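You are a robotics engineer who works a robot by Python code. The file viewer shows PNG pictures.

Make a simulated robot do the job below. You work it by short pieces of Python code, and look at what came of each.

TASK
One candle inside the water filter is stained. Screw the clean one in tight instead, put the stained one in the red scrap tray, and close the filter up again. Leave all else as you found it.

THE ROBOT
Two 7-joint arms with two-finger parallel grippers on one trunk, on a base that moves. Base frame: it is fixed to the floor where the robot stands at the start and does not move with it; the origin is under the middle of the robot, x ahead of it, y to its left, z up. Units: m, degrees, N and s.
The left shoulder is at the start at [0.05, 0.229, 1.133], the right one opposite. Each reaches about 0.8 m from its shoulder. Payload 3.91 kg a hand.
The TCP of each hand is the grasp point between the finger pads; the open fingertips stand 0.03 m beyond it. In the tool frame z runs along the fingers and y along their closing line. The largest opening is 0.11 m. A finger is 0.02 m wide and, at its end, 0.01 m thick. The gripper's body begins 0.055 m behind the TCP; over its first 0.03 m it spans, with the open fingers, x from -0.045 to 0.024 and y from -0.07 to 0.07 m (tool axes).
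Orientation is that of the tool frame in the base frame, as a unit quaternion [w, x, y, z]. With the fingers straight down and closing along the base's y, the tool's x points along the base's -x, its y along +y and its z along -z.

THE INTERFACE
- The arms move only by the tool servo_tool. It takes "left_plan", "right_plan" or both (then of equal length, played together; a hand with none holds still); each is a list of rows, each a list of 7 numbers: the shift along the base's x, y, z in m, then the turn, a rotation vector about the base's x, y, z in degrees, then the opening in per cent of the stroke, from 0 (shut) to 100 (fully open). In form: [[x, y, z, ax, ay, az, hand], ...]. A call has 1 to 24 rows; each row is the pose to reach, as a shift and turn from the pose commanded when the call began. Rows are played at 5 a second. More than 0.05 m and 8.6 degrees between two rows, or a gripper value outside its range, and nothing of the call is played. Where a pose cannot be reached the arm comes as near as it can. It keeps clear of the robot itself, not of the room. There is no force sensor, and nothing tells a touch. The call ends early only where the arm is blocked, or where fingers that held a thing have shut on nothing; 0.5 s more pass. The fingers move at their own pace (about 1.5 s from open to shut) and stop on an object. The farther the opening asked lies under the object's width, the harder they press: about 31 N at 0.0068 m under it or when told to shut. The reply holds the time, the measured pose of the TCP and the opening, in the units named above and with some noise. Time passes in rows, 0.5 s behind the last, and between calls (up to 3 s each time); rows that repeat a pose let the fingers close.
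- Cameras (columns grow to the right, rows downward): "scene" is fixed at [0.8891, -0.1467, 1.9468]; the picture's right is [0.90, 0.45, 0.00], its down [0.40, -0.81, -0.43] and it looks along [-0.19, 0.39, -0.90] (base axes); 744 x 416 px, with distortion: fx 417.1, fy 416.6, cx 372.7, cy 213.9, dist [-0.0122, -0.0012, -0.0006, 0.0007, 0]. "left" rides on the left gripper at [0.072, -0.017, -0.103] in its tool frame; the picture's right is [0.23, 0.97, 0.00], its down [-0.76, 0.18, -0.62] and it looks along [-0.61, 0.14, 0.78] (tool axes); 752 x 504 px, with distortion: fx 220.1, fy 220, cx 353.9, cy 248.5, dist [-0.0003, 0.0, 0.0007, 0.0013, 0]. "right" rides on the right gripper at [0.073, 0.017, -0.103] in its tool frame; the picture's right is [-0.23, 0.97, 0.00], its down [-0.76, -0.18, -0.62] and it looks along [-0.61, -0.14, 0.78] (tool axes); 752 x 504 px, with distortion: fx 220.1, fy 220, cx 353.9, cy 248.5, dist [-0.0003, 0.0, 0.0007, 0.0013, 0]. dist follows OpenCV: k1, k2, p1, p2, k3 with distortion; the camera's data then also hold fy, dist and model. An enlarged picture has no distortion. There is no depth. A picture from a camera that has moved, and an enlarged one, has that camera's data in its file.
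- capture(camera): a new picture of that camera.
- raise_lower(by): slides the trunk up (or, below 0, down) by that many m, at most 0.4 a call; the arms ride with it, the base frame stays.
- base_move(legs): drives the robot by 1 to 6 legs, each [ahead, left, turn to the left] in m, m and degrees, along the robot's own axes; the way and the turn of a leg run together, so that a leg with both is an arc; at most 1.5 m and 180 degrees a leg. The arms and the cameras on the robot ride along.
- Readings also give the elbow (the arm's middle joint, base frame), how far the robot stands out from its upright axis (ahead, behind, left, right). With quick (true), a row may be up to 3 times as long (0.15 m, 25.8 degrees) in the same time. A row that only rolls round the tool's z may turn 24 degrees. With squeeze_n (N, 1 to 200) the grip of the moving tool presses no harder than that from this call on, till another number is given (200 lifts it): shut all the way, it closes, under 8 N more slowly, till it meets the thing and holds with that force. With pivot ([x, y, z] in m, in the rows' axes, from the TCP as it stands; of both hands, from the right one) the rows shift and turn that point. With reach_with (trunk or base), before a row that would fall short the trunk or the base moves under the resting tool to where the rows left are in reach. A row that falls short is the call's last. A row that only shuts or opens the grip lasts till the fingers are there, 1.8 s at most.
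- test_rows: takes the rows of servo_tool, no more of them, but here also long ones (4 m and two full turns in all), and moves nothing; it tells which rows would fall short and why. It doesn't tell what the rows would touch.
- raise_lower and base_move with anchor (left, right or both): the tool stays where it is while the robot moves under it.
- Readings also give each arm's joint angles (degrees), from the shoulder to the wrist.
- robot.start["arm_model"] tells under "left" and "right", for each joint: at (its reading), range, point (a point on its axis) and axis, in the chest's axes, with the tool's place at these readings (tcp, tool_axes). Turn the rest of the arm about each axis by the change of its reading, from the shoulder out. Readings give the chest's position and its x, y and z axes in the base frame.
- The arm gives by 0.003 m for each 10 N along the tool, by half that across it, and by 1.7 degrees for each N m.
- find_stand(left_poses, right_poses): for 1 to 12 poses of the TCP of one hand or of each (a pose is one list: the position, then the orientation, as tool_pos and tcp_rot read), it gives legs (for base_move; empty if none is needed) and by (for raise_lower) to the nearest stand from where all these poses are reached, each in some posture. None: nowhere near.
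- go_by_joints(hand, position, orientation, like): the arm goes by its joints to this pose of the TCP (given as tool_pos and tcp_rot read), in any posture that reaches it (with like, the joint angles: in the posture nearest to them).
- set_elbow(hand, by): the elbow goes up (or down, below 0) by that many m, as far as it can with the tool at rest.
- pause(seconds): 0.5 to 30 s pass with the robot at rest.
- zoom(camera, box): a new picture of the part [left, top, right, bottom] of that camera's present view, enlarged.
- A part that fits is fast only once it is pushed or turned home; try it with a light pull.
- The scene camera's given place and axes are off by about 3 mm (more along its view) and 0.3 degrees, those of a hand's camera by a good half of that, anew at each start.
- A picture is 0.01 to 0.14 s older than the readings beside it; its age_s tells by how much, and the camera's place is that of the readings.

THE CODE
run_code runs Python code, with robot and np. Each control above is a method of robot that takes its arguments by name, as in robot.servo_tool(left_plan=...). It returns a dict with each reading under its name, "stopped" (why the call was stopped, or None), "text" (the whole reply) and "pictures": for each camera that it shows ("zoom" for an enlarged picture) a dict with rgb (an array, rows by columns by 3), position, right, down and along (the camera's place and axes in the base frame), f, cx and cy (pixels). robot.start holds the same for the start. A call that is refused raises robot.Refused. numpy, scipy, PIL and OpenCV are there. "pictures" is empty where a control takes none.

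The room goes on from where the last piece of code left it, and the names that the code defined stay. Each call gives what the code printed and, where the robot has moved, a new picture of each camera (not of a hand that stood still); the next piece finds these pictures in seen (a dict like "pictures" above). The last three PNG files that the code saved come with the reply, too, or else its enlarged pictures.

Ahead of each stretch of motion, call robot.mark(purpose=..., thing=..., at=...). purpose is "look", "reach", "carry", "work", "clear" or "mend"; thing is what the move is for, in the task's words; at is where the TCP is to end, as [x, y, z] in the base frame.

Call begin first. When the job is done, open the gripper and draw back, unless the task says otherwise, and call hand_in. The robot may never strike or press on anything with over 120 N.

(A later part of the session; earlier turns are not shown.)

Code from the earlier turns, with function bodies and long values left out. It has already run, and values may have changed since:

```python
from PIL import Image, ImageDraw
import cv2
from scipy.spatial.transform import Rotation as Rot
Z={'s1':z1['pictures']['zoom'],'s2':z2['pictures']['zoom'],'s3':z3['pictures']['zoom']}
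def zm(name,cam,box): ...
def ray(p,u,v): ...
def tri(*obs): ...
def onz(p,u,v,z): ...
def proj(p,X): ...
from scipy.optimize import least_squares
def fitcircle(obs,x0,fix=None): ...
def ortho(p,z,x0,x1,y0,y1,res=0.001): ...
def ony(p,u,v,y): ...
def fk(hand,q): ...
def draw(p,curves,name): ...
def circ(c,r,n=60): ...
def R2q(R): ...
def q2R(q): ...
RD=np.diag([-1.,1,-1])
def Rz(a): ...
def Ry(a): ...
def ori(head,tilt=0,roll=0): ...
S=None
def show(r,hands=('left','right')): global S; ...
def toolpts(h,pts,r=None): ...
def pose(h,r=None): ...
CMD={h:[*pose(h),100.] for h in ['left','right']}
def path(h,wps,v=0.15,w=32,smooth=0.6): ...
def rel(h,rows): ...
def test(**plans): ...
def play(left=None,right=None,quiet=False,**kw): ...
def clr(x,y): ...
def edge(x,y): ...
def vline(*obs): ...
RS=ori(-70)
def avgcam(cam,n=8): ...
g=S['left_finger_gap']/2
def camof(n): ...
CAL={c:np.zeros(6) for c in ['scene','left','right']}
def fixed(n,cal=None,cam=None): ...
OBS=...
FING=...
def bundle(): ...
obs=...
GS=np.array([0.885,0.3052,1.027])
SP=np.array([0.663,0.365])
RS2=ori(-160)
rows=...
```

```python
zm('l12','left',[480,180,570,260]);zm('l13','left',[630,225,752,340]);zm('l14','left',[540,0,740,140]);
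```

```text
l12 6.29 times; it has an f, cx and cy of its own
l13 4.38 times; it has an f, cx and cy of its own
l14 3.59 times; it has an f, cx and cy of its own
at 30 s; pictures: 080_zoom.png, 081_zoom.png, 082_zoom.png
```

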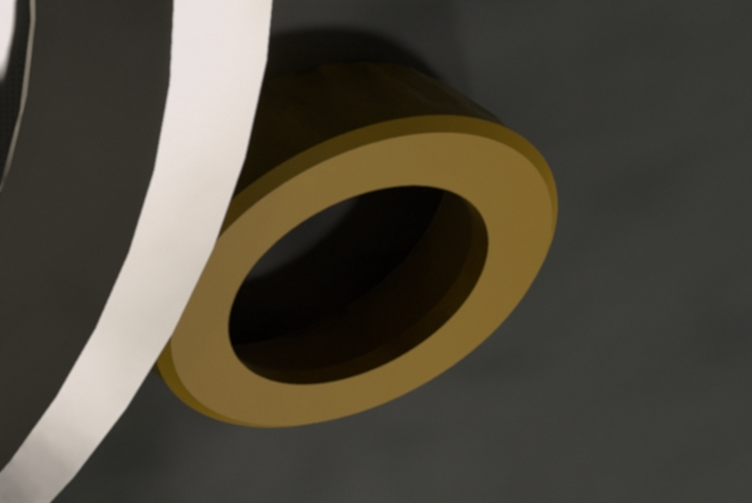

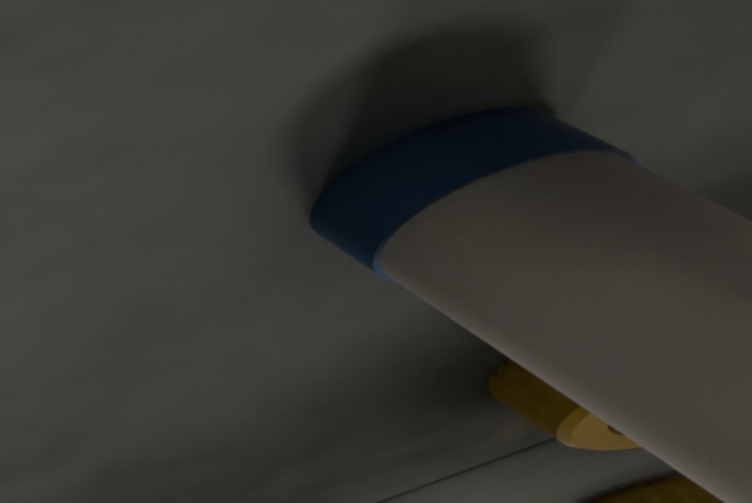

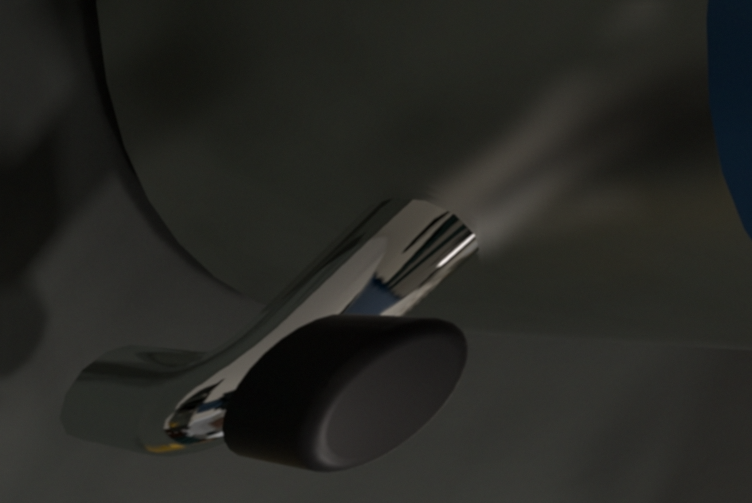

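```python
OBS['ring1']+=[('l12',358,289),('s12',382,345)]
OBS['tap']=[('s11',156,251),('l14',396,392),('r4',266,58),('l8',439,25)]
bundle()
obs=[('l13',310,218),('l13',340,180),('l13',420,133),('l13',510,107),('l13',545,113),('r3',269,205),('r3',290,157),('r3',345,133),('r3',395,155),('r7',200,125),('r7',215,82),('r7',245,65),('r7',215,160),('s2',349,229),('s2',330,221),('s2',368,221)]
print('collar foot',fitcircle([(fixed(a),u,v) for a,u,v in obs],[0.78,0.04,0.76,0.02]))
obs=[('l13',374,265),('l13',420,208),('l13',500,168),('l13',590,150),('r3',280,215),('r3',300,182),('r3',355,159),('r3',400,175)]
print('collar top',fitcircle([(fixed(a),u,v) for a,u,v in obs],[0.78,0.04,0.77,0.02]))
obs=[('s11',205,182),('s11',535,205),('s11',360,42),('s11',385,345),('s11',250,78),('s11',485,306)]
print('rim',fitcircle([(fixed(a),u,v) for a,u,v in obs],[0.9,0.3,1.0,0.1],fix={1:0.3055}))
for z in [0.955,0.965,0.975]: print(onz(fixed('s11'),333,277,z),onz(fixed('s11'),372,169,z))
```

```text
scene [1.1 0.9 4.9] [ 0.17 -0.12  0.1 ]
left [-1.1 -0.3  0.7] [ 0.08  0.01 -0.11]
right [ 1.9 -0.6 -2.8] [-0.09 -0.01  0.02]
post (array([0.8853, 0.3051, 1.0227]), [0.0003, 0.0014, 0.0009, 0.0009])
knob (array([0.8851, 0.3059, 1.0505]), [0.0005, 0.0006, 0.0004, 0.0001])
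dome (array([0.7799, 0.0425, 0.8394]), [0.0001, 0.0001, 0.0004, 0.0009, 0.0007])
corner (array([0.5661, 0.4526, 0.7605]), [0.0013, 0.0014, 0.0011])
ring1 (array([0.7182, 0.2422, 0.7791]), [0.0002, 0.0007, 0.0005, 0.0004])
ring2 (array([ 0.7848, -0.0841,  0.7773]), [0.0004, 0.0014, 0.0013, 0.0006])
teat (array([0.6456, 0.0857, 0.8047]), [0.0006, 0.0006])
foot (array([ 0.9098, -0.0901,  0.7638]), [0.0005, 0.0008, 0.0005])
b2 (array([0.9049, 0.0334, 0.8506]), [0.001, 0.0002, 0.0006, 0.0013])
tap (array([0.7819, 0.2969, 0.8175]), [0.0012, 0.0006, 0.0011, 0.0001])
collar foot (array([0.7795, 0.0422, 0.7626, 0.0215]), array([ 0.0006, -0.0001, -0.0004,  0.0002, -0.0005, -0.0006, -0.0006,
        0.0006,  0.0004,  0.0001,  0.0001, -0.001 ,  0.0004,  0.0003,
        0.0005,  0.    ]))
collar top (array([0.779 , 0.0429, 0.7756, 0.0205]), array([ 0.0002, -0.0001,  0.0002, -0.0001,  0.0002, -0.0003, -0.    ,
       -0.    ]))
rim (array([0.8849, 0.3055, 1.0084, 0.0866]), array([-0.0005,  0.0004, -0.0003,  0.0008,  0.0005, -0.001 , -0.    ]))
[0.8871 0.2728 0.955 ] [0.8824 0.3423 0.955 ]
[0.8871 0.2685 0.965 ] [0.8825 0.3374 0.965 ]
[0.8871 0.2643 0.975 ] [0.8825 0.3325 0.975 ]
at 30 s; pictures: none, as the robot has not moved
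```

```python
robot.mark(purpose="carry",thing="strainer of the water filter",at=[*SP,0.795])
play(left=path('left',[([*SP,0.795],RS2,0)],v=0.04,smooth=0.4))
zm('l15','left',[200,60,500,300]);zm('s13','scene',[325,165,430,275]);
```

```text
t 31.3 stopped None base [0.3706, -0.118, -20.1] chest [0.37, -0.1218, 1.1325]
  left [0.6638, 0.3671, 0.7953] [0.001, 0.984, 0.175, 0.001] gap 0.0169 q [158.2, 55.3, 110.9, 114.2, 30.0, 8.8, -67.7] elbow [0.6495, 0.3044, 1.2804]
["left joints allow a turn about the tool's z of: [150.0, -280.0]"]
l15 2.09 times; it has an f, cx and cy of its own
s13 3.78 times; it has an f, cx and cy of its own
at 31 s; pictures: scene, left, 084_zoom.png, 085_zoom.png
```

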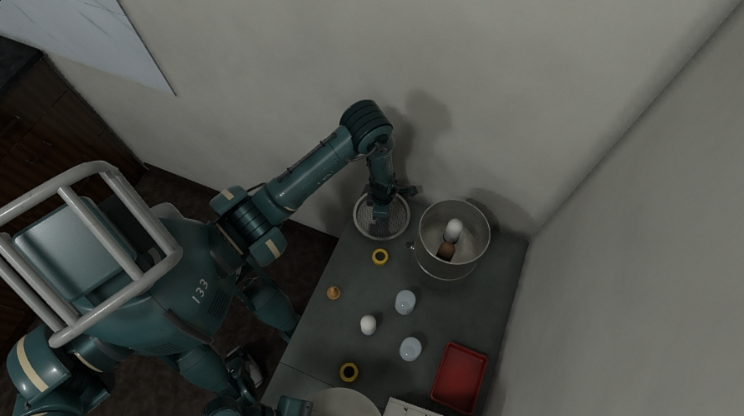

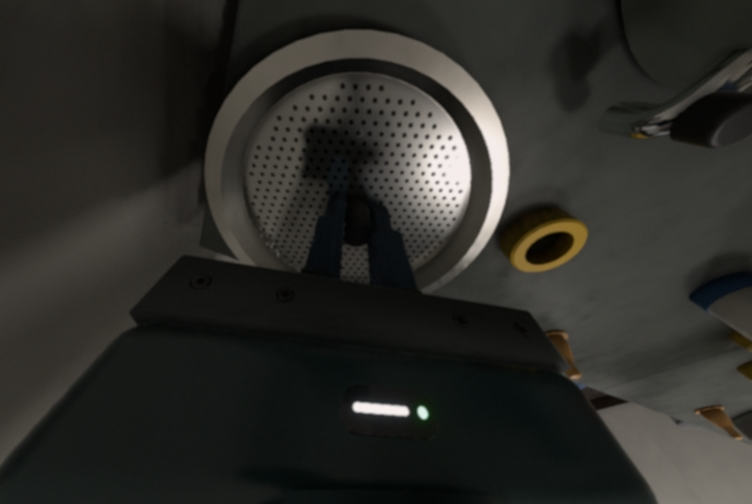

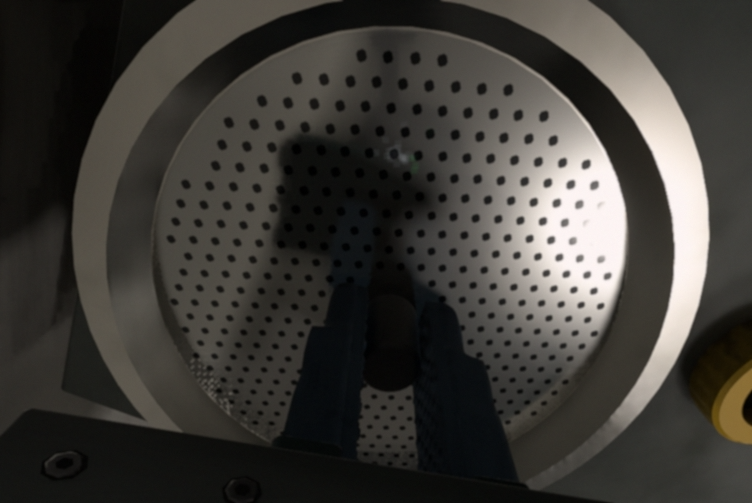

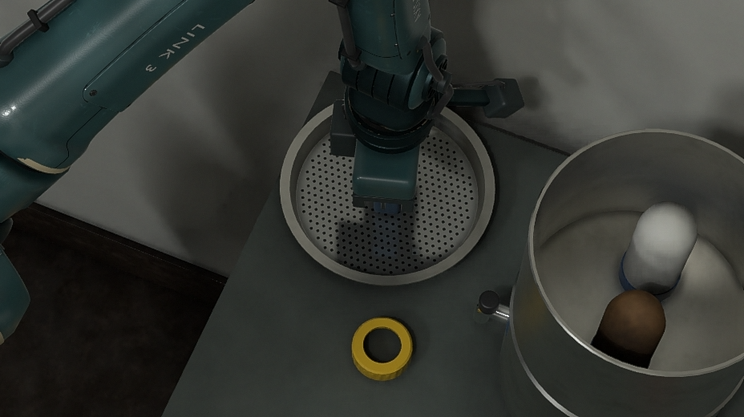

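```python
def toolray(n,u,v,h='left'):
    p=Z[n];x=(u-p['cx'])/p['f'];y=(v-p['cy'])/p['f']
    s=1 if h=='left' else -1
    d=np.array([-0.61,0.141*s,0.78])+x*np.array([0.226*s,0.974,0])+y*np.array([-0.76,0.176*s,-0.625])
    return np.array([0.0725,-0.017*s,-0.103]),d
for xx in (0.01,0.012):
  for u,v in [(308,302),(273,300),(262,342),(238,342),(208,400),(172,468),(275,480),(155,462),(484,342),(515,348),(527,388),(555,402),(570,445),(598,503)]:
    o,d=toolray('l9',u,v);print((u,v),(o+d*(xx-o[0])/d[0]).round(4))
  print()
print('s6 side view');
p0,R0=np.array([0.8459,0.3262,1.3425]),RD
for u,v in [(284,382),(312,390),(299,335),(328,342),(295,322),(331,333)]:
    X=ony(fixed('s6'),u,v,0.3262-0.055-0.016);print(((X-p0)@R0).round(4))
```

```text
(308, 302) [ 0.01   -0.0249  0.0281]
(273, 300) [ 0.01   -0.034   0.0248]
(262, 342) [ 0.01   -0.0325  0.0021]
(238, 342) [ 0.01   -0.0376  0.    ]
(208, 400) [ 0.01   -0.038  -0.0233]
(172, 468) [ 0.01   -0.0385 -0.0427]
(275, 480) [ 0.01   -0.022  -0.0417]
(155, 462) [ 0.01   -0.0415 -0.042 ]
(484, 342) [0.01   0.0265 0.0265]
(515, 348) [0.01   0.0361 0.0269]
(527, 388) [0.01   0.0349 0.0055]
(555, 402) [0.01   0.0416 0.0014]
(570, 445) [ 0.01    0.0404 -0.0159]
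(598, 503) [ 0.01    0.0409 -0.0337]

(308, 302) [ 0.012  -0.0246  0.0239]
(273, 300) [ 0.012  -0.0334  0.0207]
(262, 342) [ 0.012  -0.032  -0.0013]
(238, 342) [ 0.012  -0.037  -0.0033]
(208, 400) [ 0.012  -0.0374 -0.0258]
(172, 468) [ 0.012  -0.0378 -0.0447]
(275, 480) [ 0.012  -0.0218 -0.0436]
(155, 462) [ 0.012  -0.0407 -0.0439]
(484, 342) [0.012  0.0251 0.0224]
(515, 348) [0.012  0.0344 0.0228]
(527, 388) [0.012  0.0332 0.002 ]
(555, 402) [ 0.012   0.0397 -0.002 ]
(570, 445) [ 0.012   0.0385 -0.0187]
(598, 503) [ 0.012   0.0391 -0.0359]

s6 side view
[ 0.0089 -0.071   0.0197]
[-0.0115 -0.071   0.0157]
[ 0.0086 -0.071  -0.0392]
[-0.0107 -0.071  -0.0437]
[ 0.0136 -0.071  -0.0507]
[-0.0106 -0.071  -0.0539]
at 31 s; pictures: none, as the robot has not moved
```

```python
CS=np.array([0.887,0.270]);YA=-298
rows=[(np.array([*SP,0.7935]),RS2,0),(np.array([*SP,0.7935]),RS2,36)]
save=list(CMD['left']);CMD['left']=list(rows[-1])
rows2=path('left',[([*SP,0.85],RS2,46,0.12),([0.70,0.35,1.08],ori(-228),46),([*CS,1.08],ori(YA+8),46),([*CS,1.05],ori(YA),46,0.1)],v=0.17,w=40)
CMD['left']=save
if test(left=rows+rows2):
    robot.mark(purpose="clear",thing="strainer of the water filter",at=[*SP,0.7935])
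    play(left=rows);STR1=pose('left');zm('l16','left',[200,60,500,300])
    robot.mark(purpose="reach",thing="stained candle",at=[*CS,0.968])
    play(left=rows2)
zm('l17','left',[200,40,500,290]);zm('s14','scene',[405,190,505,280]);
```

```text
test: every row is in reach
t 32.1 stopped None base [0.3706, -0.118, -20.1] chest [0.37, -0.1219, 1.1325]
  left [0.663, 0.3658, 0.7938] [0.001, 0.984, 0.175, 0.001] gap 0.0398 q [157.9, 55.6, 111.3, 114.1, 30.0, 8.7, -67.6] elbow [0.6501, 0.3038, 1.2798]
["left joints allow a turn about the tool's z of: [160.0, -280.0]"]
l16 2.09 times; it has an f, cx and cy of its own
t 37.4 stopped None base [0.3706, -0.118, -20.1] chest [0.3699, -0.1219, 1.1327]
  left [0.8873, 0.2708, 1.0513] [0.001, -0.515, 0.857, 0.001] gap 0.0488 q [148.3, 13.2, 128.5, 92.8, 19.9, 58.7, -159.3] elbow [0.6813, 0.0982, 1.3805]
["left joints allow a turn about the tool's z of: [40.0, -360.0]"]
l17 2.00 times; it has an f, cx and cy of its own
s14 4.62 times; it has an f, cx and cy of its own
at 37 s; pictures: scene, left, 089_zoom.png, 091_zoom.png, 092_zoom.png
```

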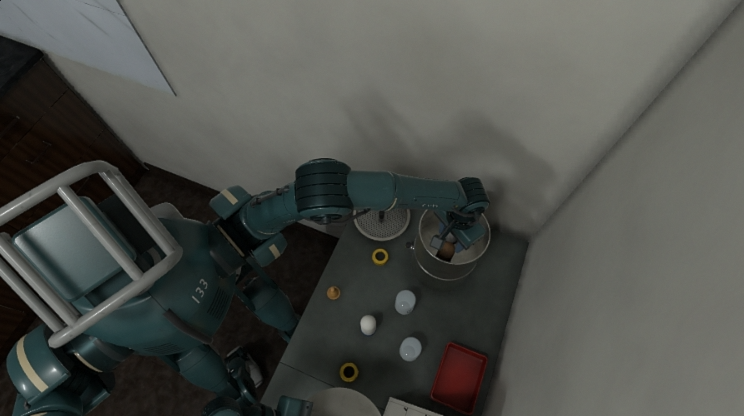

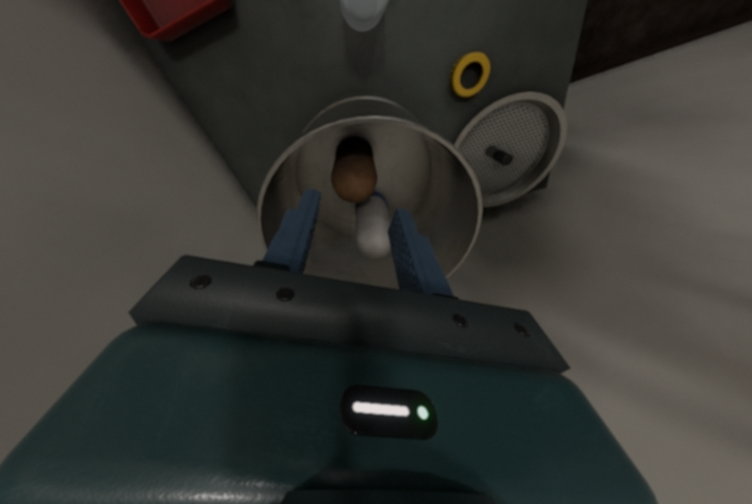

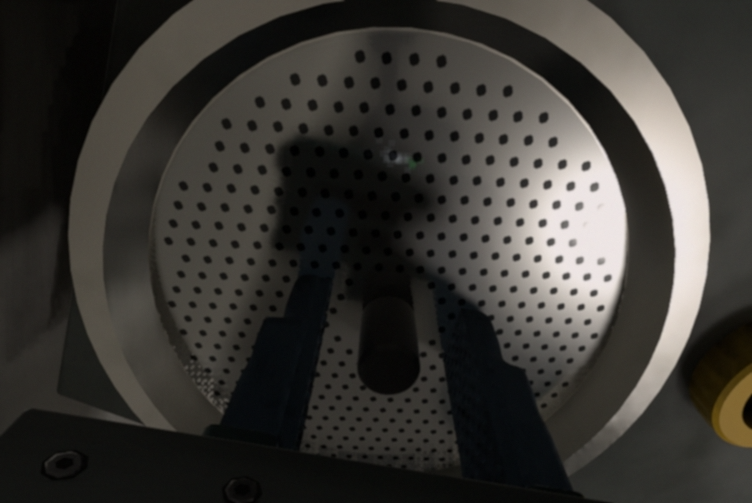

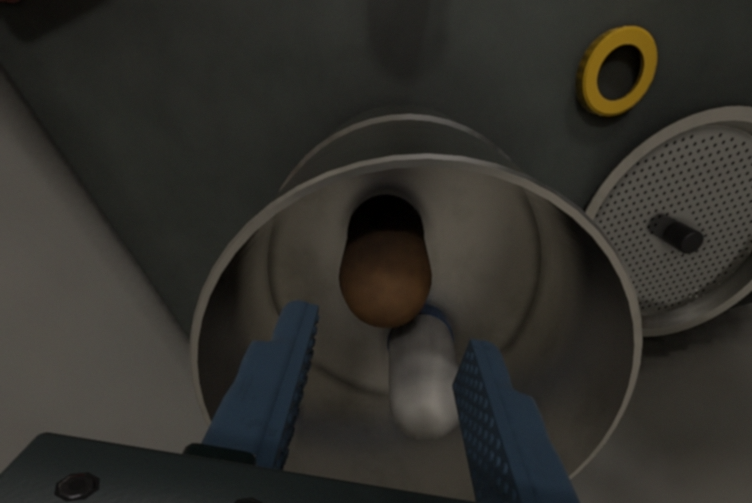

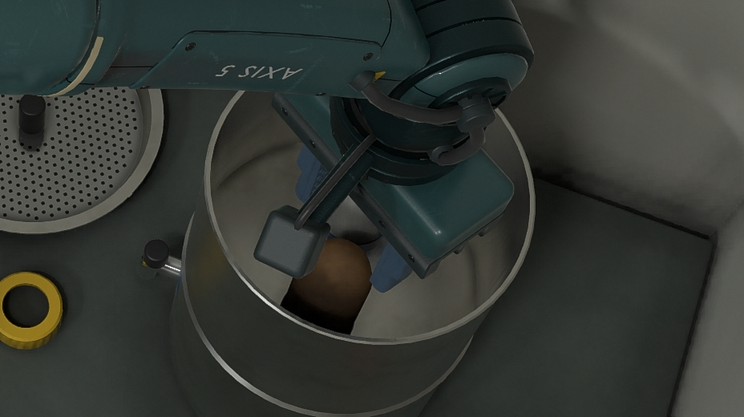

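```python
zm('l18','left',[310,125,410,265])
def bright(n,name,g=0.5):
    p=Z[n] if isinstance(n,str) else n
    Image.fromarray(np.clip(255*(p['rgb']/255.)**g,0,255).astype(np.uint8)).save(name)
bright('l18','a.png')
obs=[('s11',205,182),('s11',535,205),('s11',360,42),('s11',385,345),('s11',250,78),('s11',485,306),('l17',190,345),('l17',643,340),('l17',420,153),('l17',250,220),('l17',590,215),('l17',574,476),('l17',203,410)]
print('rim',fitcircle([(fixed(a),u,v) for a,u,v in obs],[0.9,0.3,1.0,0.1]))
for z in [0.955,0.96,0.965,0.97]: print(onz(fixed('l17'),386,279,z),onz(fixed('l17'),428,402,z),onz(fixed('s11'),333,277,z),onz(fixed('s11'),372,169,z))
```

```text
l18 3.59 times; it has an f, cx and cy of its own
rim (array([0.8849, 0.3034, 1.0105, 0.0866]), array([-0.0012,  0.0008,  0.0006, -0.0004,  0.0007, -0.0015,  0.0007,
       -0.0001,  0.0006,  0.0009,  0.0004, -0.0009, -0.0006]))
[0.8882 0.2712 0.955 ] [0.8833 0.3446 0.955 ] [0.8871 0.2728 0.955 ] [0.8824 0.3423 0.955 ]
[0.8877 0.2693 0.96  ] [0.8829 0.3409 0.96  ] [0.8871 0.2706 0.96  ] [0.8824 0.3399 0.96  ]
[0.8872 0.2675 0.965 ] [0.8826 0.3372 0.965 ] [0.8871 0.2685 0.965 ] [0.8825 0.3374 0.965 ]
[0.8867 0.2657 0.97  ] [0.8822 0.3335 0.97  ] [0.8871 0.2664 0.97  ] [0.8825 0.3349 0.97  ]
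at 37 s; pictures: a.png
```

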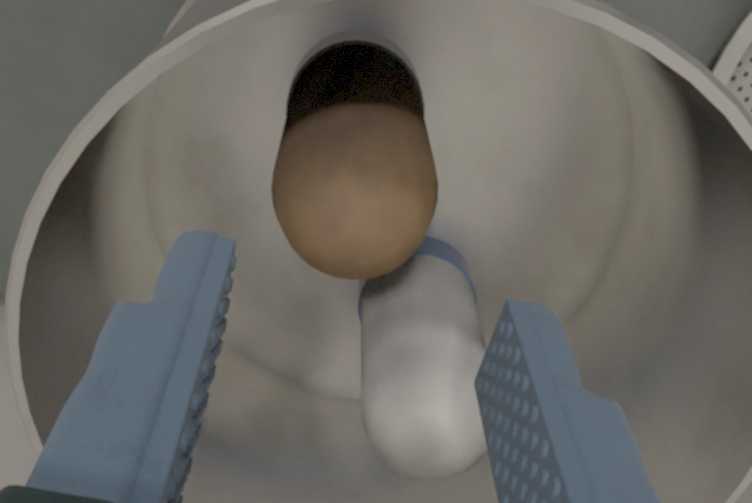

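```python
oa=[('l18',287,112),('l18',298,72),('l18',325,48),('l18',355,41),('l18',390,50),('l18',413,75),('l18',423,110)]
ob=[('l18',359,303),('l18',363,283),('l18',430,237),('l18',460,254),('l18',477,297),('s11',316,215),('s11',322,235),('s11',365,250),('s11',384,236),('s11',388,222)]
for r_ in [0.021,0.0215,0.022]:
    print(r_,'stained',fitcircle([(fixed(a),u,v) for a,u,v in oa],[0.887,0.27,0.88,0.02],fix={3:r_})[0],'white',fitcircle([(fixed(a),u,v) for a,u,v in ob],[0.883,0.34,0.88,0.02],fix={3:r_})[0])
for z in [0.88,0.885,0.89,0.895]:
    a=fitcircle([(fixed(a),u,v) for a,u,v in oa[1:-1]],[0.887,0.27,z,0.02],fix={2:z,3:0.0215})[0];b=fitcircle([(fixed(a),u,v) for a,u,v in ob],[0.883,0.34,z,0.02],fix={2:z,3:0.0215})[0]
    print(z,a,b,(a+b)/2)
def capsule(c,z0,h=0.078,r=0.02):
    return [(circ([*c,z0],0.0215),(255,0,0)),(circ([*c,z0+h],r),(0,255,0)),(circ([*c,z0+h+0.014],0.014),(0,255,255))]
draw(fixed('l18'),capsule([0.8876,0.2692],0.885)+capsule([0.8828,0.3395],0.885),'a.png')
draw(fixed('r3'),capsule([0.7796,0.0424],0.761),'b.png')
draw(fixed('s11'),capsule([0.8876,0.2692],0.885)+capsule([0.8828,0.3395],0.885),'c.png')
```

```text
0.021 stained [0.8877 0.2684 0.8994 0.021 ] white [0.8824 0.3365 0.8947 0.021 ]
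0.0215 stained [0.8881 0.27   0.8933 0.0215] white [0.8824 0.3394 0.8893 0.0215]
0.022 stained [0.8885 0.2717 0.8873 0.022 ] white [0.8824 0.3423 0.884  0.022 ]
0.88 [0.8887 0.2724 0.88   0.0215] [0.8826 0.3434 0.88   0.0215] [0.88565 0.3079  0.88    0.0215 ]
0.885 [0.8885 0.2715 0.885  0.0215] [0.8825 0.3412 0.885  0.0215] [0.8855  0.30635 0.885   0.0215 ]
0.89 [0.8883 0.2706 0.89   0.0215] [0.8824 0.3391 0.89   0.0215] [0.88535 0.30485 0.89    0.0215 ]
0.895 [0.8881 0.2697 0.895  0.0215] [0.8822 0.3369 0.895  0.0215] [0.88515 0.3033  0.895   0.0215 ]
at 37 s; pictures: a.png, b.png, c.png
```

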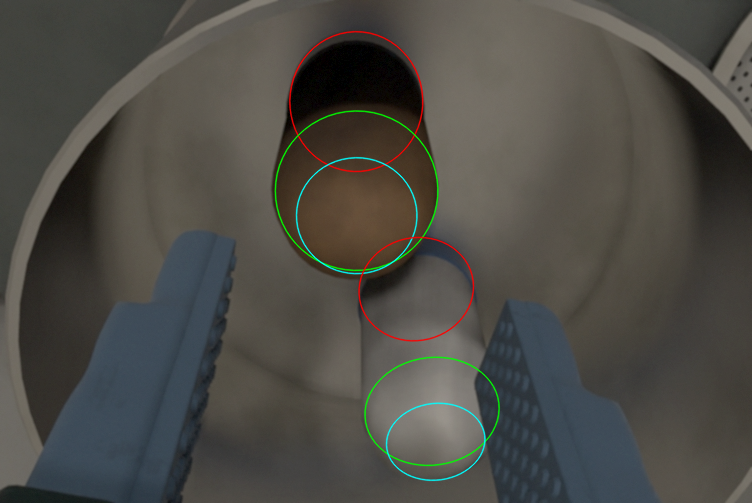

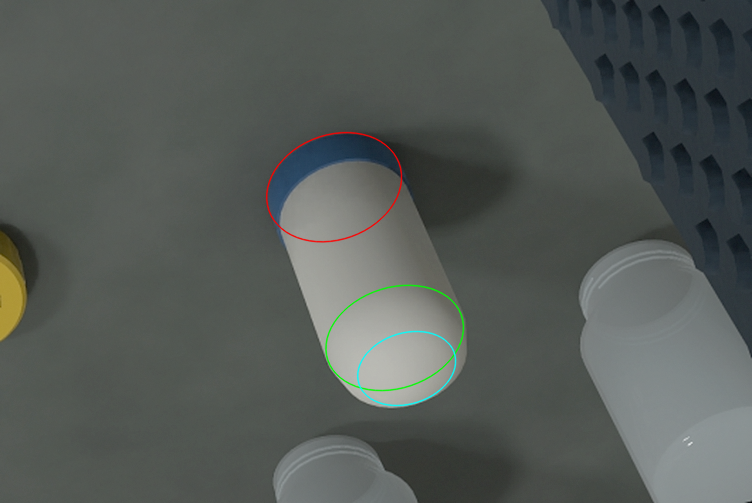

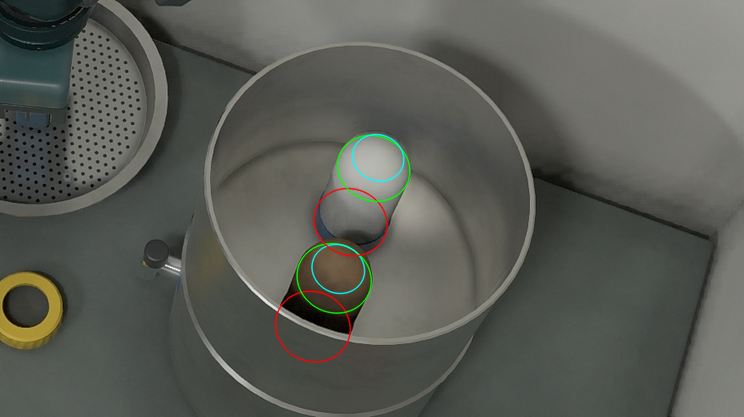

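```python
CS=np.array([0.8874,0.2693]);ZG=0.969
robot.mark(purpose="reach",thing="stained candle",at=[*CS,ZG])
play(left=path('left',[([*CS,1.02],ori(YA),50),([*CS,ZG],ori(YA),50)],v=0.07,smooth=0.4))
zm('l19','left',[280,140,440,280]);zm('s15','scene',[405,190,505,280])
draw(fixed('l19'),capsule([0.8878,0.2698],0.887,r=0.0205),'a.png')
```

```text
t 39.2 stopped None base [0.3706, -0.118, -20.1] chest [0.37, -0.1218, 1.1327]
  left [0.8889, 0.2706, 0.9694] [0.0, -0.515, 0.857, 0.001] gap 0.055 q [141.7, 18.8, 133.5, 95.9, 22.0, 46.9, -160.7] elbow [0.7121, 0.119, 1.3514]
["left joints allow a turn about the tool's z of: [40.0, -360.0]"]
l19 3.59 times; it has an f, cx and cy of its own
s15 4.62 times; it has an f, cx and cy of its own
at 39 s; pictures: scene, left, a.png
```

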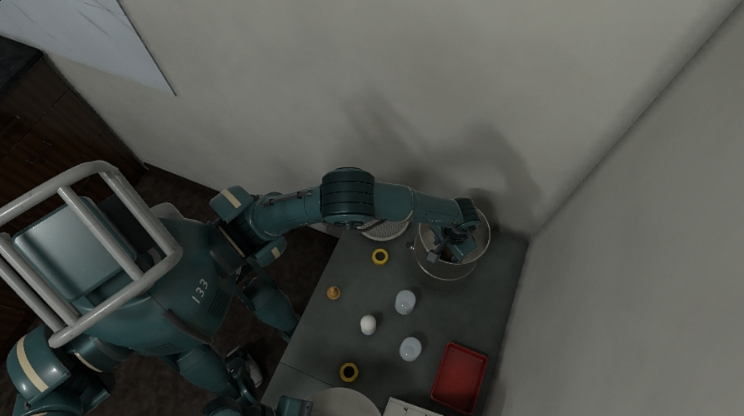

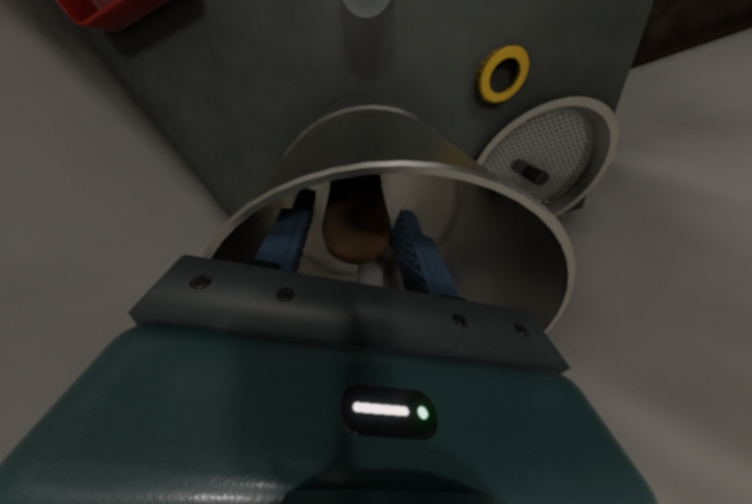

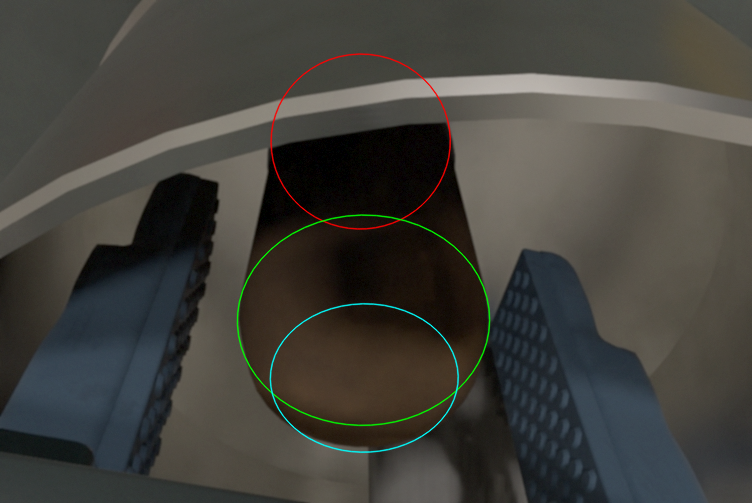

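```python
CS=np.array([0.8870,0.2690])
def roll(y0,y1,z0,z1,g,step=20,c=None,ramp=2):
    c=CS if c is None else c
    n=max(2,int(np.ceil(abs(y1-y0)/step+ramp)))
    w=np.minimum(1,np.minimum(np.arange(1,n+1),np.arange(n,0,-1))/(ramp+1));s=np.cumsum(w)/w.sum()
    return [(np.array([*c,z0+(z1-z0)*k]),ori(y0+(y1-y0)*k),g) for k in s]
def yaw(r=None):
    R=pose('left',r)[1];return round(float(np.degrees(np.arctan2(-R[1,0],-R[0,0]))),2)
robot.mark(purpose="work",thing="stained candle",at=[*CS,ZG])
play(left=[(np.array([*CS,ZG]),ori(YA),50),(np.array([*CS,ZG]),ori(YA),0)]+roll(YA,YA+30,ZG,ZG+0.0003,0,step=6));print(yaw())
zm('l20','left',[280,140,440,280]);zm('s16','scene',[405,190,505,280]);
bright('l20','a.png');Image.fromarray(((Z['s16']['rgb'].astype(int)+Z['s11']['rgb'])//2).astype(np.uint8)).save('b.png')
```

```text
t 41.7 stopped None base [0.3706, -0.118, -20.1] chest [0.3702, -0.1217, 1.1327]
  left [0.8877, 0.2686, 0.97] [0.0, 0.719, -0.695, -0.002] gap 0.0399 q [137.5, 14.9, 129.6, 96.2, 31.8, 49.4, -137.8] elbow [0.7233, 0.0928, 1.3403]
["left joints allow a turn about the tool's z of: [70.0, -330.0]"]
91.94
l20 3.59 times; it has an f, cx and cy of its own
s16 4.62 times; it has an f, cx and cy of its own
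at 42 s; pictures: scene, left, a.png, b.png
```

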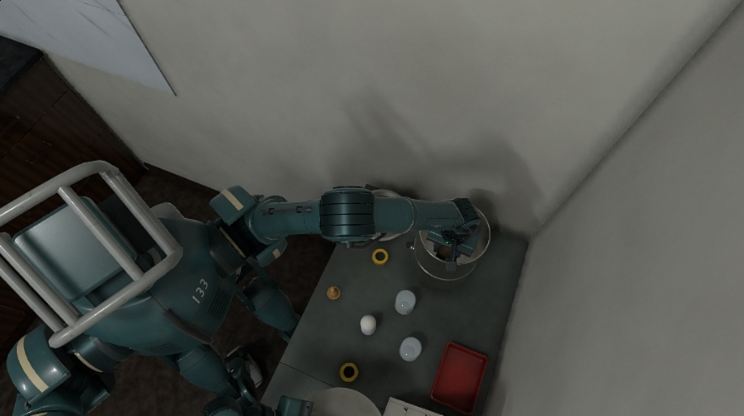

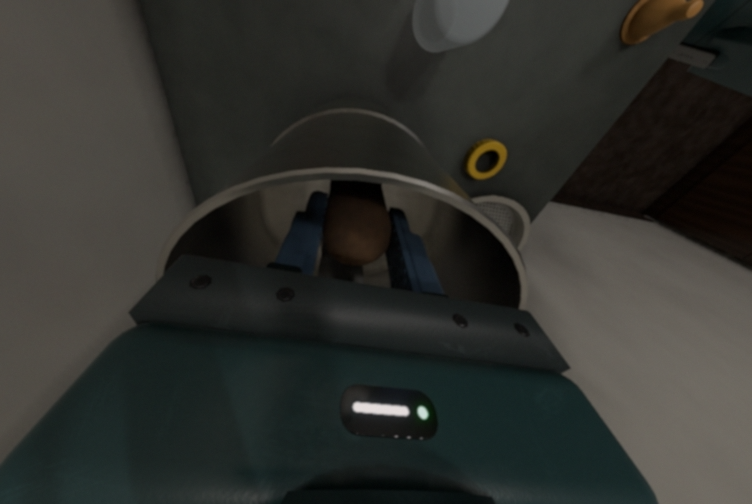

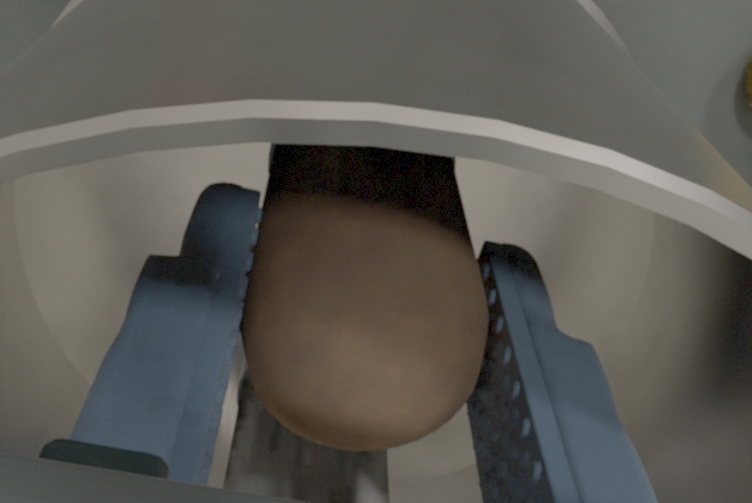

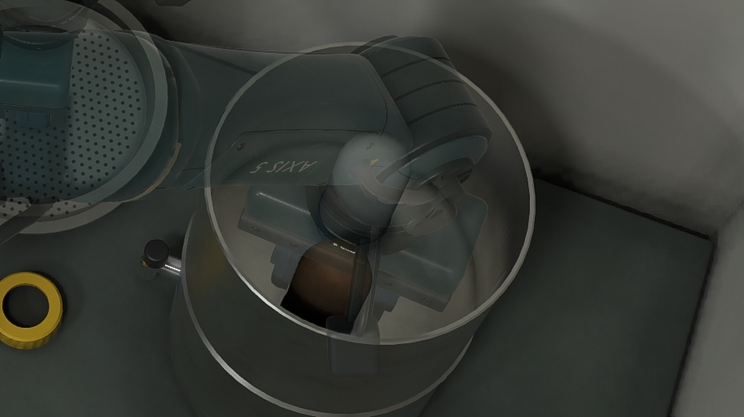

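```python
rows=roll(YA+30,YA+330,ZG+0.0003,ZG+0.004,0,step=16)
if test(left=rows):
    play(left=rows);print(yaw())
zm('l21','left',[280,140,440,280]);zm('s17','scene',[405,190,505,280]);
print(Z['l20']['position'],Z['l21']['position'])
bright('l21','a.png');Image.fromarray(((Z['s17']['rgb'].astype(int)+Z['s11']['rgb'])//2).astype(np.uint8)).save('b.png')
```

```text
test: every row is in reach
t 46.1 stopped None base [0.3706, -0.118, -20.1] chest [0.3722, -0.1206, 1.1336]
  left [0.8885, 0.27, 0.9711] [-0.001, -0.273, 0.962, 0.0] gap 0.0399 q [103.0, -0.6, 97.0, 96.2, 77.8, 81.9, 137.8] elbow [0.7862, -0.0106, 1.2006]
["left joints allow a turn about the tool's z of: [360.0, -30.0]"]
31.69
l21 3.59 times; it has an f, cx and cy of its own
s17 4.62 times; it has an f, cx and cy of its own
[0.9062 0.1985 1.0726] [0.8353 0.217  1.0749]
at 46 s; pictures: scene, left, a.png, b.png
```

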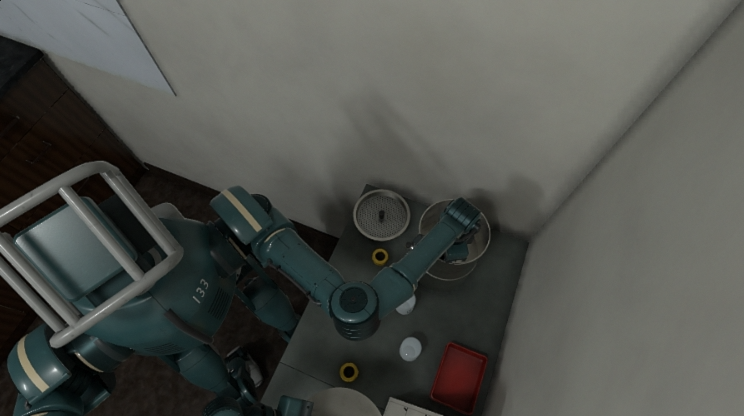

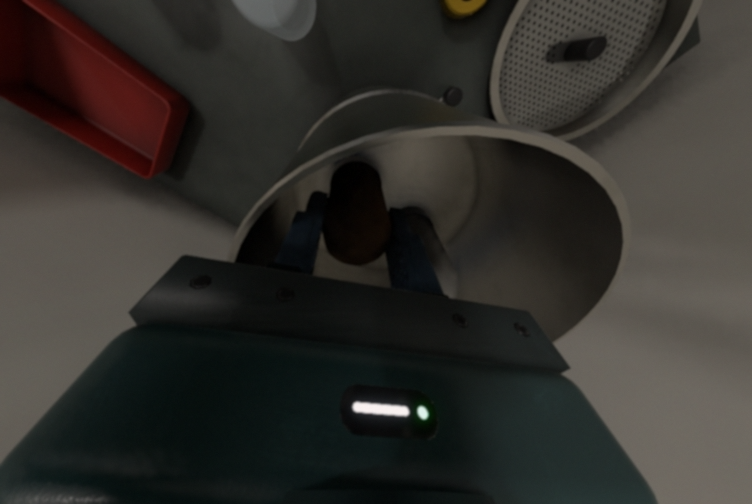

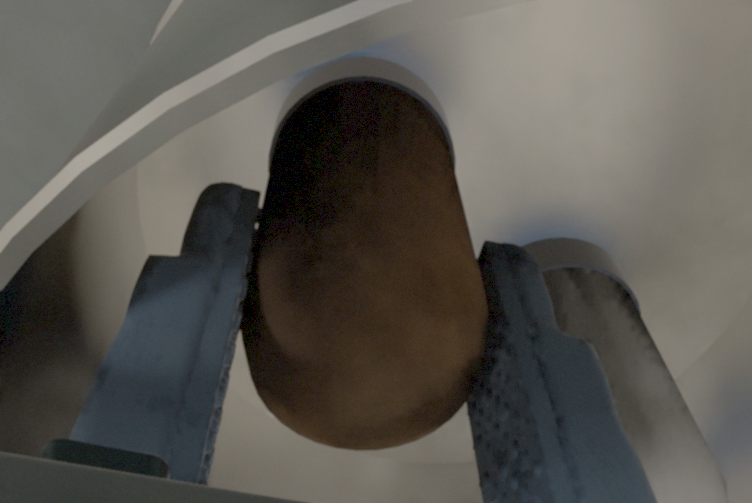

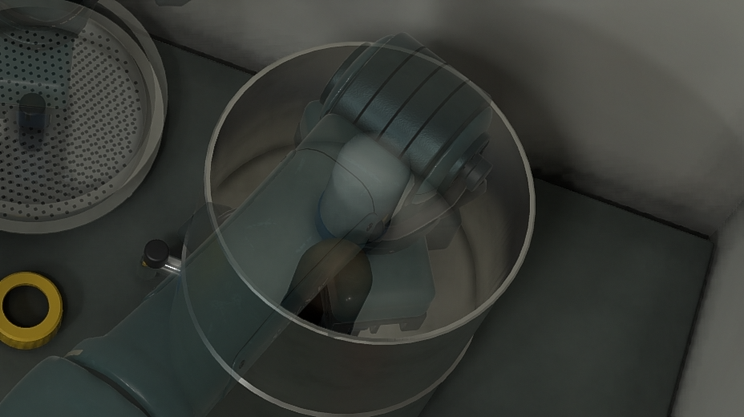

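```python
def camz():
    return robot.capture(camera='left')['pictures']['left']['position']
play(left=[(np.array([*CS,ZG+0.0055]),ori(YA+330),0),(np.array([*CS,ZG+0.007]),ori(YA+330),0)]);print(yaw(),camz())
zm('l22','left',[280,140,440,280]);bright('l22','a.png')
```

```text
t 46.6 stopped None base [0.3706, -0.118, -20.1] chest [0.3726, -0.1203, 1.1334]
  left [0.8886, 0.2699, 0.9712] [0.0, -0.274, 0.962, 0.0] gap 0.0399 q [103.0, -0.7, 96.9, 96.3, 77.8, 82.0, 137.9] elbow [0.7875, -0.012, 1.1992]
["left joints allow a turn about the tool's z of: [360.0, -30.0]"]
31.8 [0.8355 0.2169 1.075 ]
l22 3.59 times; it has an f, cx and cy of its own
at 47 s; pictures: scene, a.png
```

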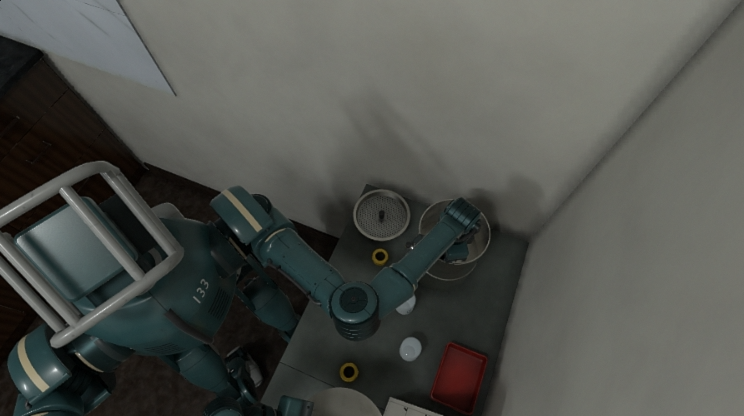

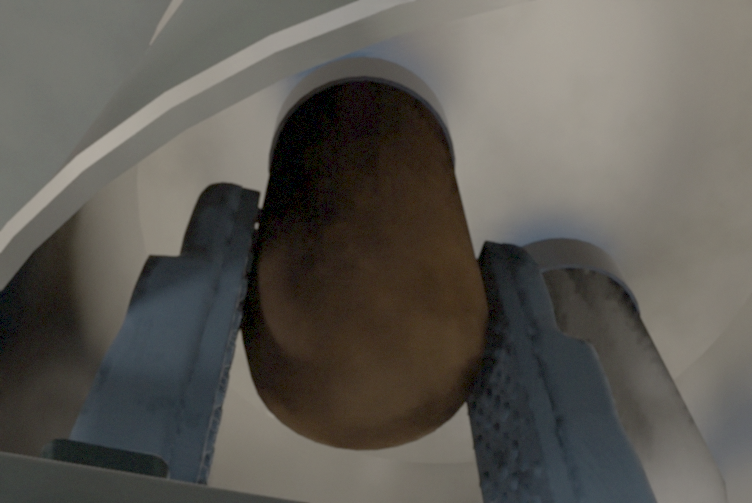

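```python
def at(y,z,g,c=None): return (np.array([*(CS if c is None else c),z]),ori(y),g)
z1=ZG+0.0026
rows=[at(YA+330,z1,0),at(YA+330,z1,46)]+roll(YA+330,YA,z1,ZG+0.001,46,step=22)
if test(left=rows):
    play(left=rows);print(yaw(),camz())
zm('l23','left',[280,140,440,280]);bright('l23','a.png')
```

```text
test: every row is in reach
t 51.0 stopped None base [0.3706, -0.118, -20.1] chest [0.3711, -0.1227, 1.1336]
  left [0.8882, 0.2698, 0.9709] [0.001, -0.513, 0.858, 0.002] gap 0.0509 q [140.4, 17.3, 132.2, 96.2, 25.3, 47.6, -163.2] elbow [0.7159, 0.1114, 1.3496]
["left joints allow a turn about the tool's z of: [40.0, -360.0]"]
61.75 [0.8695 0.1981 1.0745]
l23 3.59 times; it has an f, cx and cy of its own
at 51 s; pictures: scene, left, a.png
```

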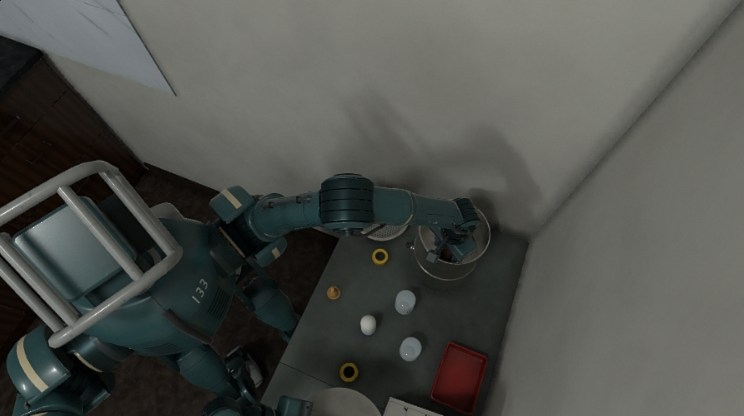

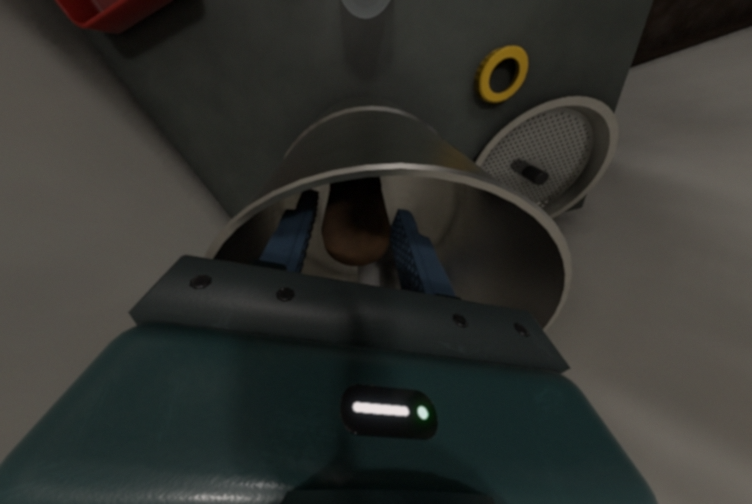

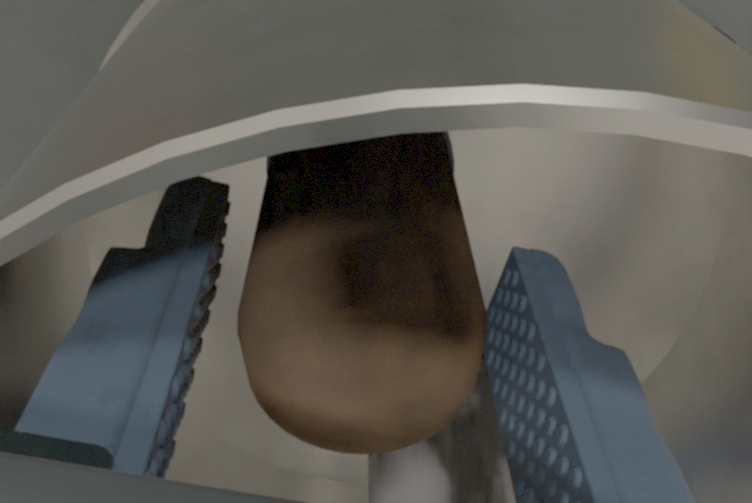

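```python
z0=ZG+0.001
rows=[at(YA,z0,0)]+roll(YA,YA+330,z0,z0+0.0045,0,step=19)+[at(YA+330,z0+0.0065,0)]
if test(left=rows):
    play(left=rows);print(yaw(),camz())
zm('l24','left',[280,140,440,280]);bright('l24','a.png')
```

```text
test: every row is in reach
t 56.0 stopped None base [0.3706, -0.118, -20.1] chest [0.3725, -0.1204, 1.133]
  left [0.8881, 0.2703, 0.9716] [-0.001, -0.276, 0.961, 0.0] gap 0.0402 q [102.1, -0.8, 96.2, 96.4, 78.5, 82.8, 137.9] elbow [0.7844, -0.0117, 1.1946]
["left joints allow a turn about the tool's z of: [360.0, -30.0]"]
32.05 [0.8343 0.2167 1.076 ]
l24 3.59 times; it has an f, cx and cy of its own
at 56 s; pictures: scene, left, a.png
```

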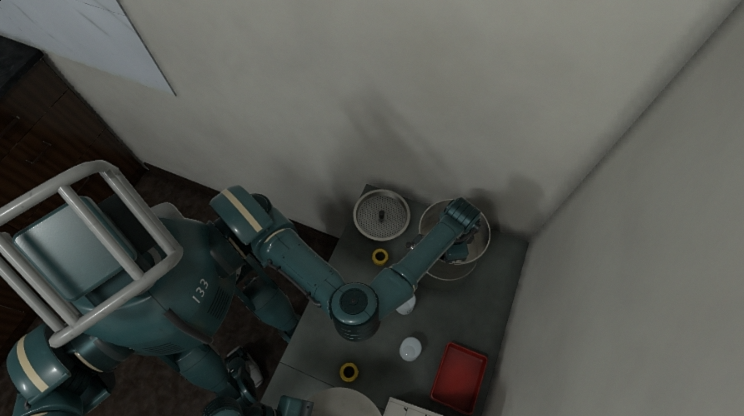

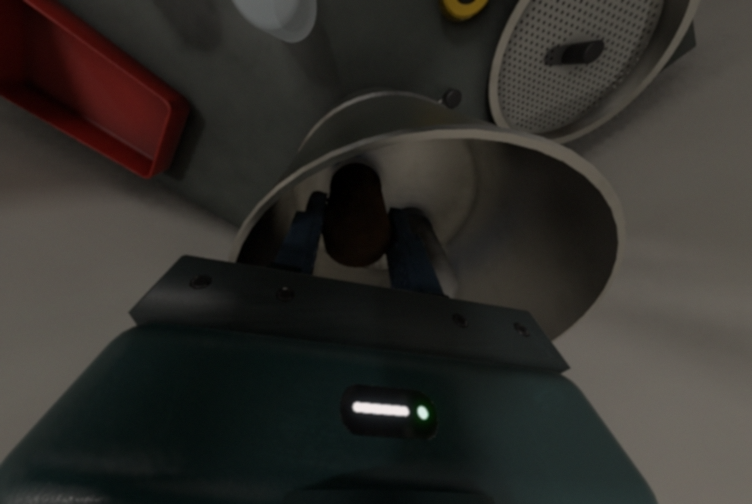

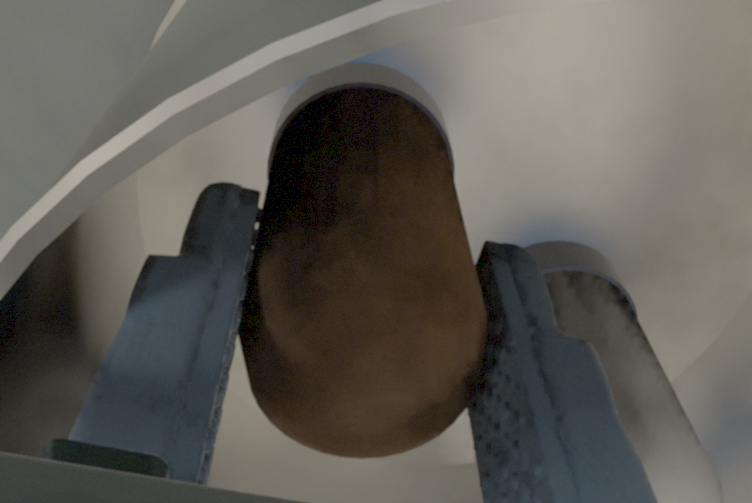

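```python
z1=z0+0.002;z0=ZG+0.001
rows=[at(YA+330,z1,0),at(YA+330,z1,46)]+roll(YA+330,YA,z1,z0,46,step=22)
play(left=rows);print(yaw(),camz())
zm('l25','left',[280,140,440,280]);bright('l25','a.png')
rows=[at(YA,z0,0)]+roll(YA,YA+330,z0,z0+0.0045,0,step=19)+[at(YA+330,z0+0.0065,0)]
if not S['stopped'] and test(left=rows):
    play(left=rows);print(yaw(),camz())
zm('l26','left',[280,140,440,280]);bright('l26','b.png')
```

```text
t 60.4 stopped None base [0.3706, -0.118, -20.1] chest [0.3705, -0.1208, 1.1325]
  left [0.8883, 0.269, 0.9713] [0.0, -0.514, 0.858, 0.001] gap 0.05 q [140.0, 16.8, 131.7, 96.4, 26.4, 47.8, -164.1] elbow [0.716, 0.1067, 1.3458]
["left joints allow a turn about the tool's z of: [40.0, -360.0]"]
61.85 [0.8687 0.1978 1.0736]
l25 3.59 times; it has an f, cx and cy of its own
test: every row is in reach
t 65.4 stopped None base [0.3706, -0.118, -20.1] chest [0.3709, -0.1199, 1.1334]
  left [0.8877, 0.2714, 0.9712] [-0.002, -0.276, 0.961, -0.001] gap 0.04 q [102.6, -0.7, 96.5, 96.2, 78.0, 82.6, 138.0] elbow [0.7853, -0.0122, 1.1982]
["left joints allow a turn about the tool's z of: [360.0, -30.0]"]
32.05 [0.8351 0.2172 1.0764]
l26 3.59 times; it has an f, cx and cy of its own
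at 65 s; pictures: scene, a.png, b.png
```

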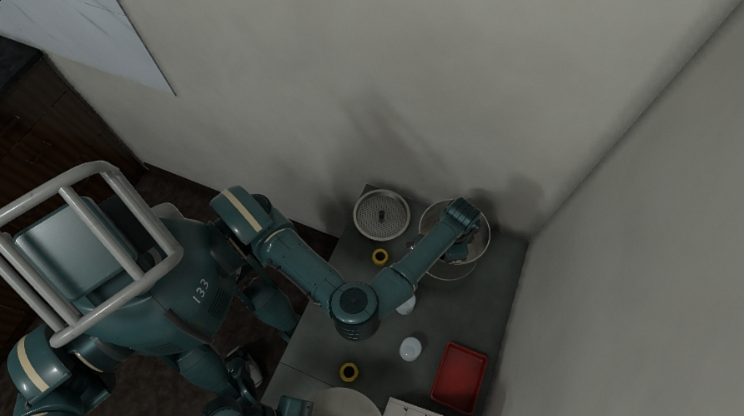

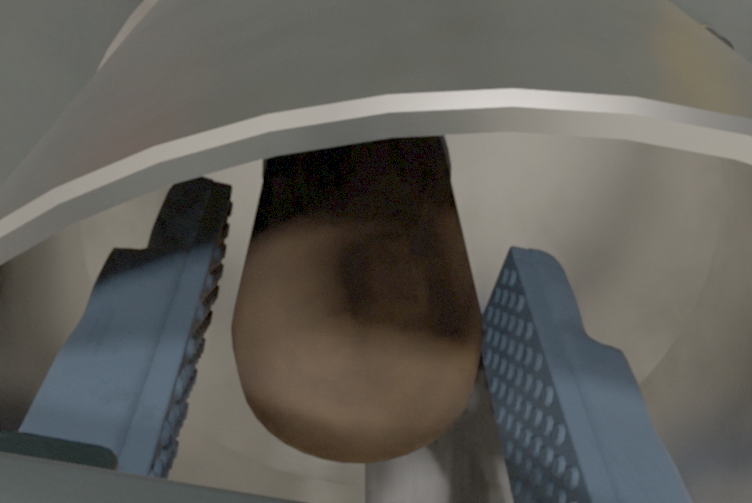

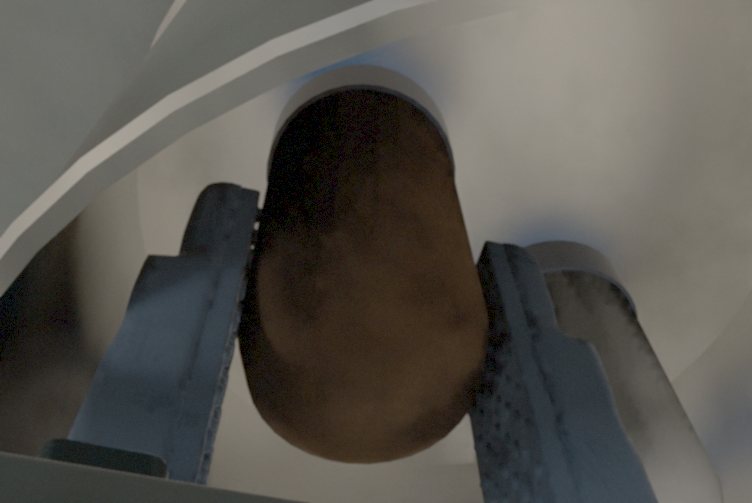

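```python
def domez(n,u,v,c=(0.8878,0.2696),r=0.0205):
    o,d=ray(fixed(n),u,v)
    from scipy.optimize import brentq
    f=lambda z:np.linalg.norm(np.cross(np.array([*c,z])-o,d))-r
    return round(brentq(f,0.93,0.99),4)
for n,u,v in [('l19',362,446),('l20',362,450),('l21',360,449),('l22',360,448),('l23',360,452),('l24',360,457),('l25',352,462),('l26',360,463)]:
    print(n,Z[n]['position'],Z[n]['along'],Z[n]['age_s'],domez(n,u,v))
zm('l27','left',[280,140,440,280]);print(Z['l27']['position'])
def enh(n):
    a=cv2.GaussianBlur(Z[n]['rgb'][50:480,220:510].astype(np.float32),(0,0),2)[:,:,0]
    b=cv2.GaussianBlur(a,(0,0),25);return np.clip(128+500*(a-b)/(b+8),0,255).astype(np.uint8)
Image.fromarray(np.vstack([np.hstack([enh(n) for n in ['l19','l23','l25']]),np.hstack([enh(n) for n in ['l22','l24','l26']])])).save('a.png')
```

```text
l19 [0.8694 0.1992 1.0727] [ 0.1603  0.6038 -0.7808] 0.023 0.9628
l20 [0.9062 0.1985 1.0726] [-0.1597  0.6028 -0.7818] 0.041 0.9627
l21 [0.8353 0.217  1.0749] [ 0.4425  0.4399 -0.7815] 0.026 0.9639
l22 [0.8355 0.2169 1.075 ] [ 0.4417  0.4404 -0.7816] 0.026 0.9638
l23 [0.8695 0.1981 1.0745] [ 0.1628  0.6037 -0.7805] 0.029 0.9651
l24 [0.8343 0.2167 1.076 ] [ 0.4388  0.4412 -0.7828] 0.031 0.9655
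l25 [0.8687 0.1978 1.0736] [ 0.1607  0.603  -0.7814] 0.033 0.9658
l26 [0.8351 0.2172 1.0764] [ 0.4385  0.4407 -0.7833] 0.036 0.9682
l27 3.59 times; it has an f, cx and cy of its own
[0.8351 0.2172 1.0764]
at 65 s; pictures: a.png
```

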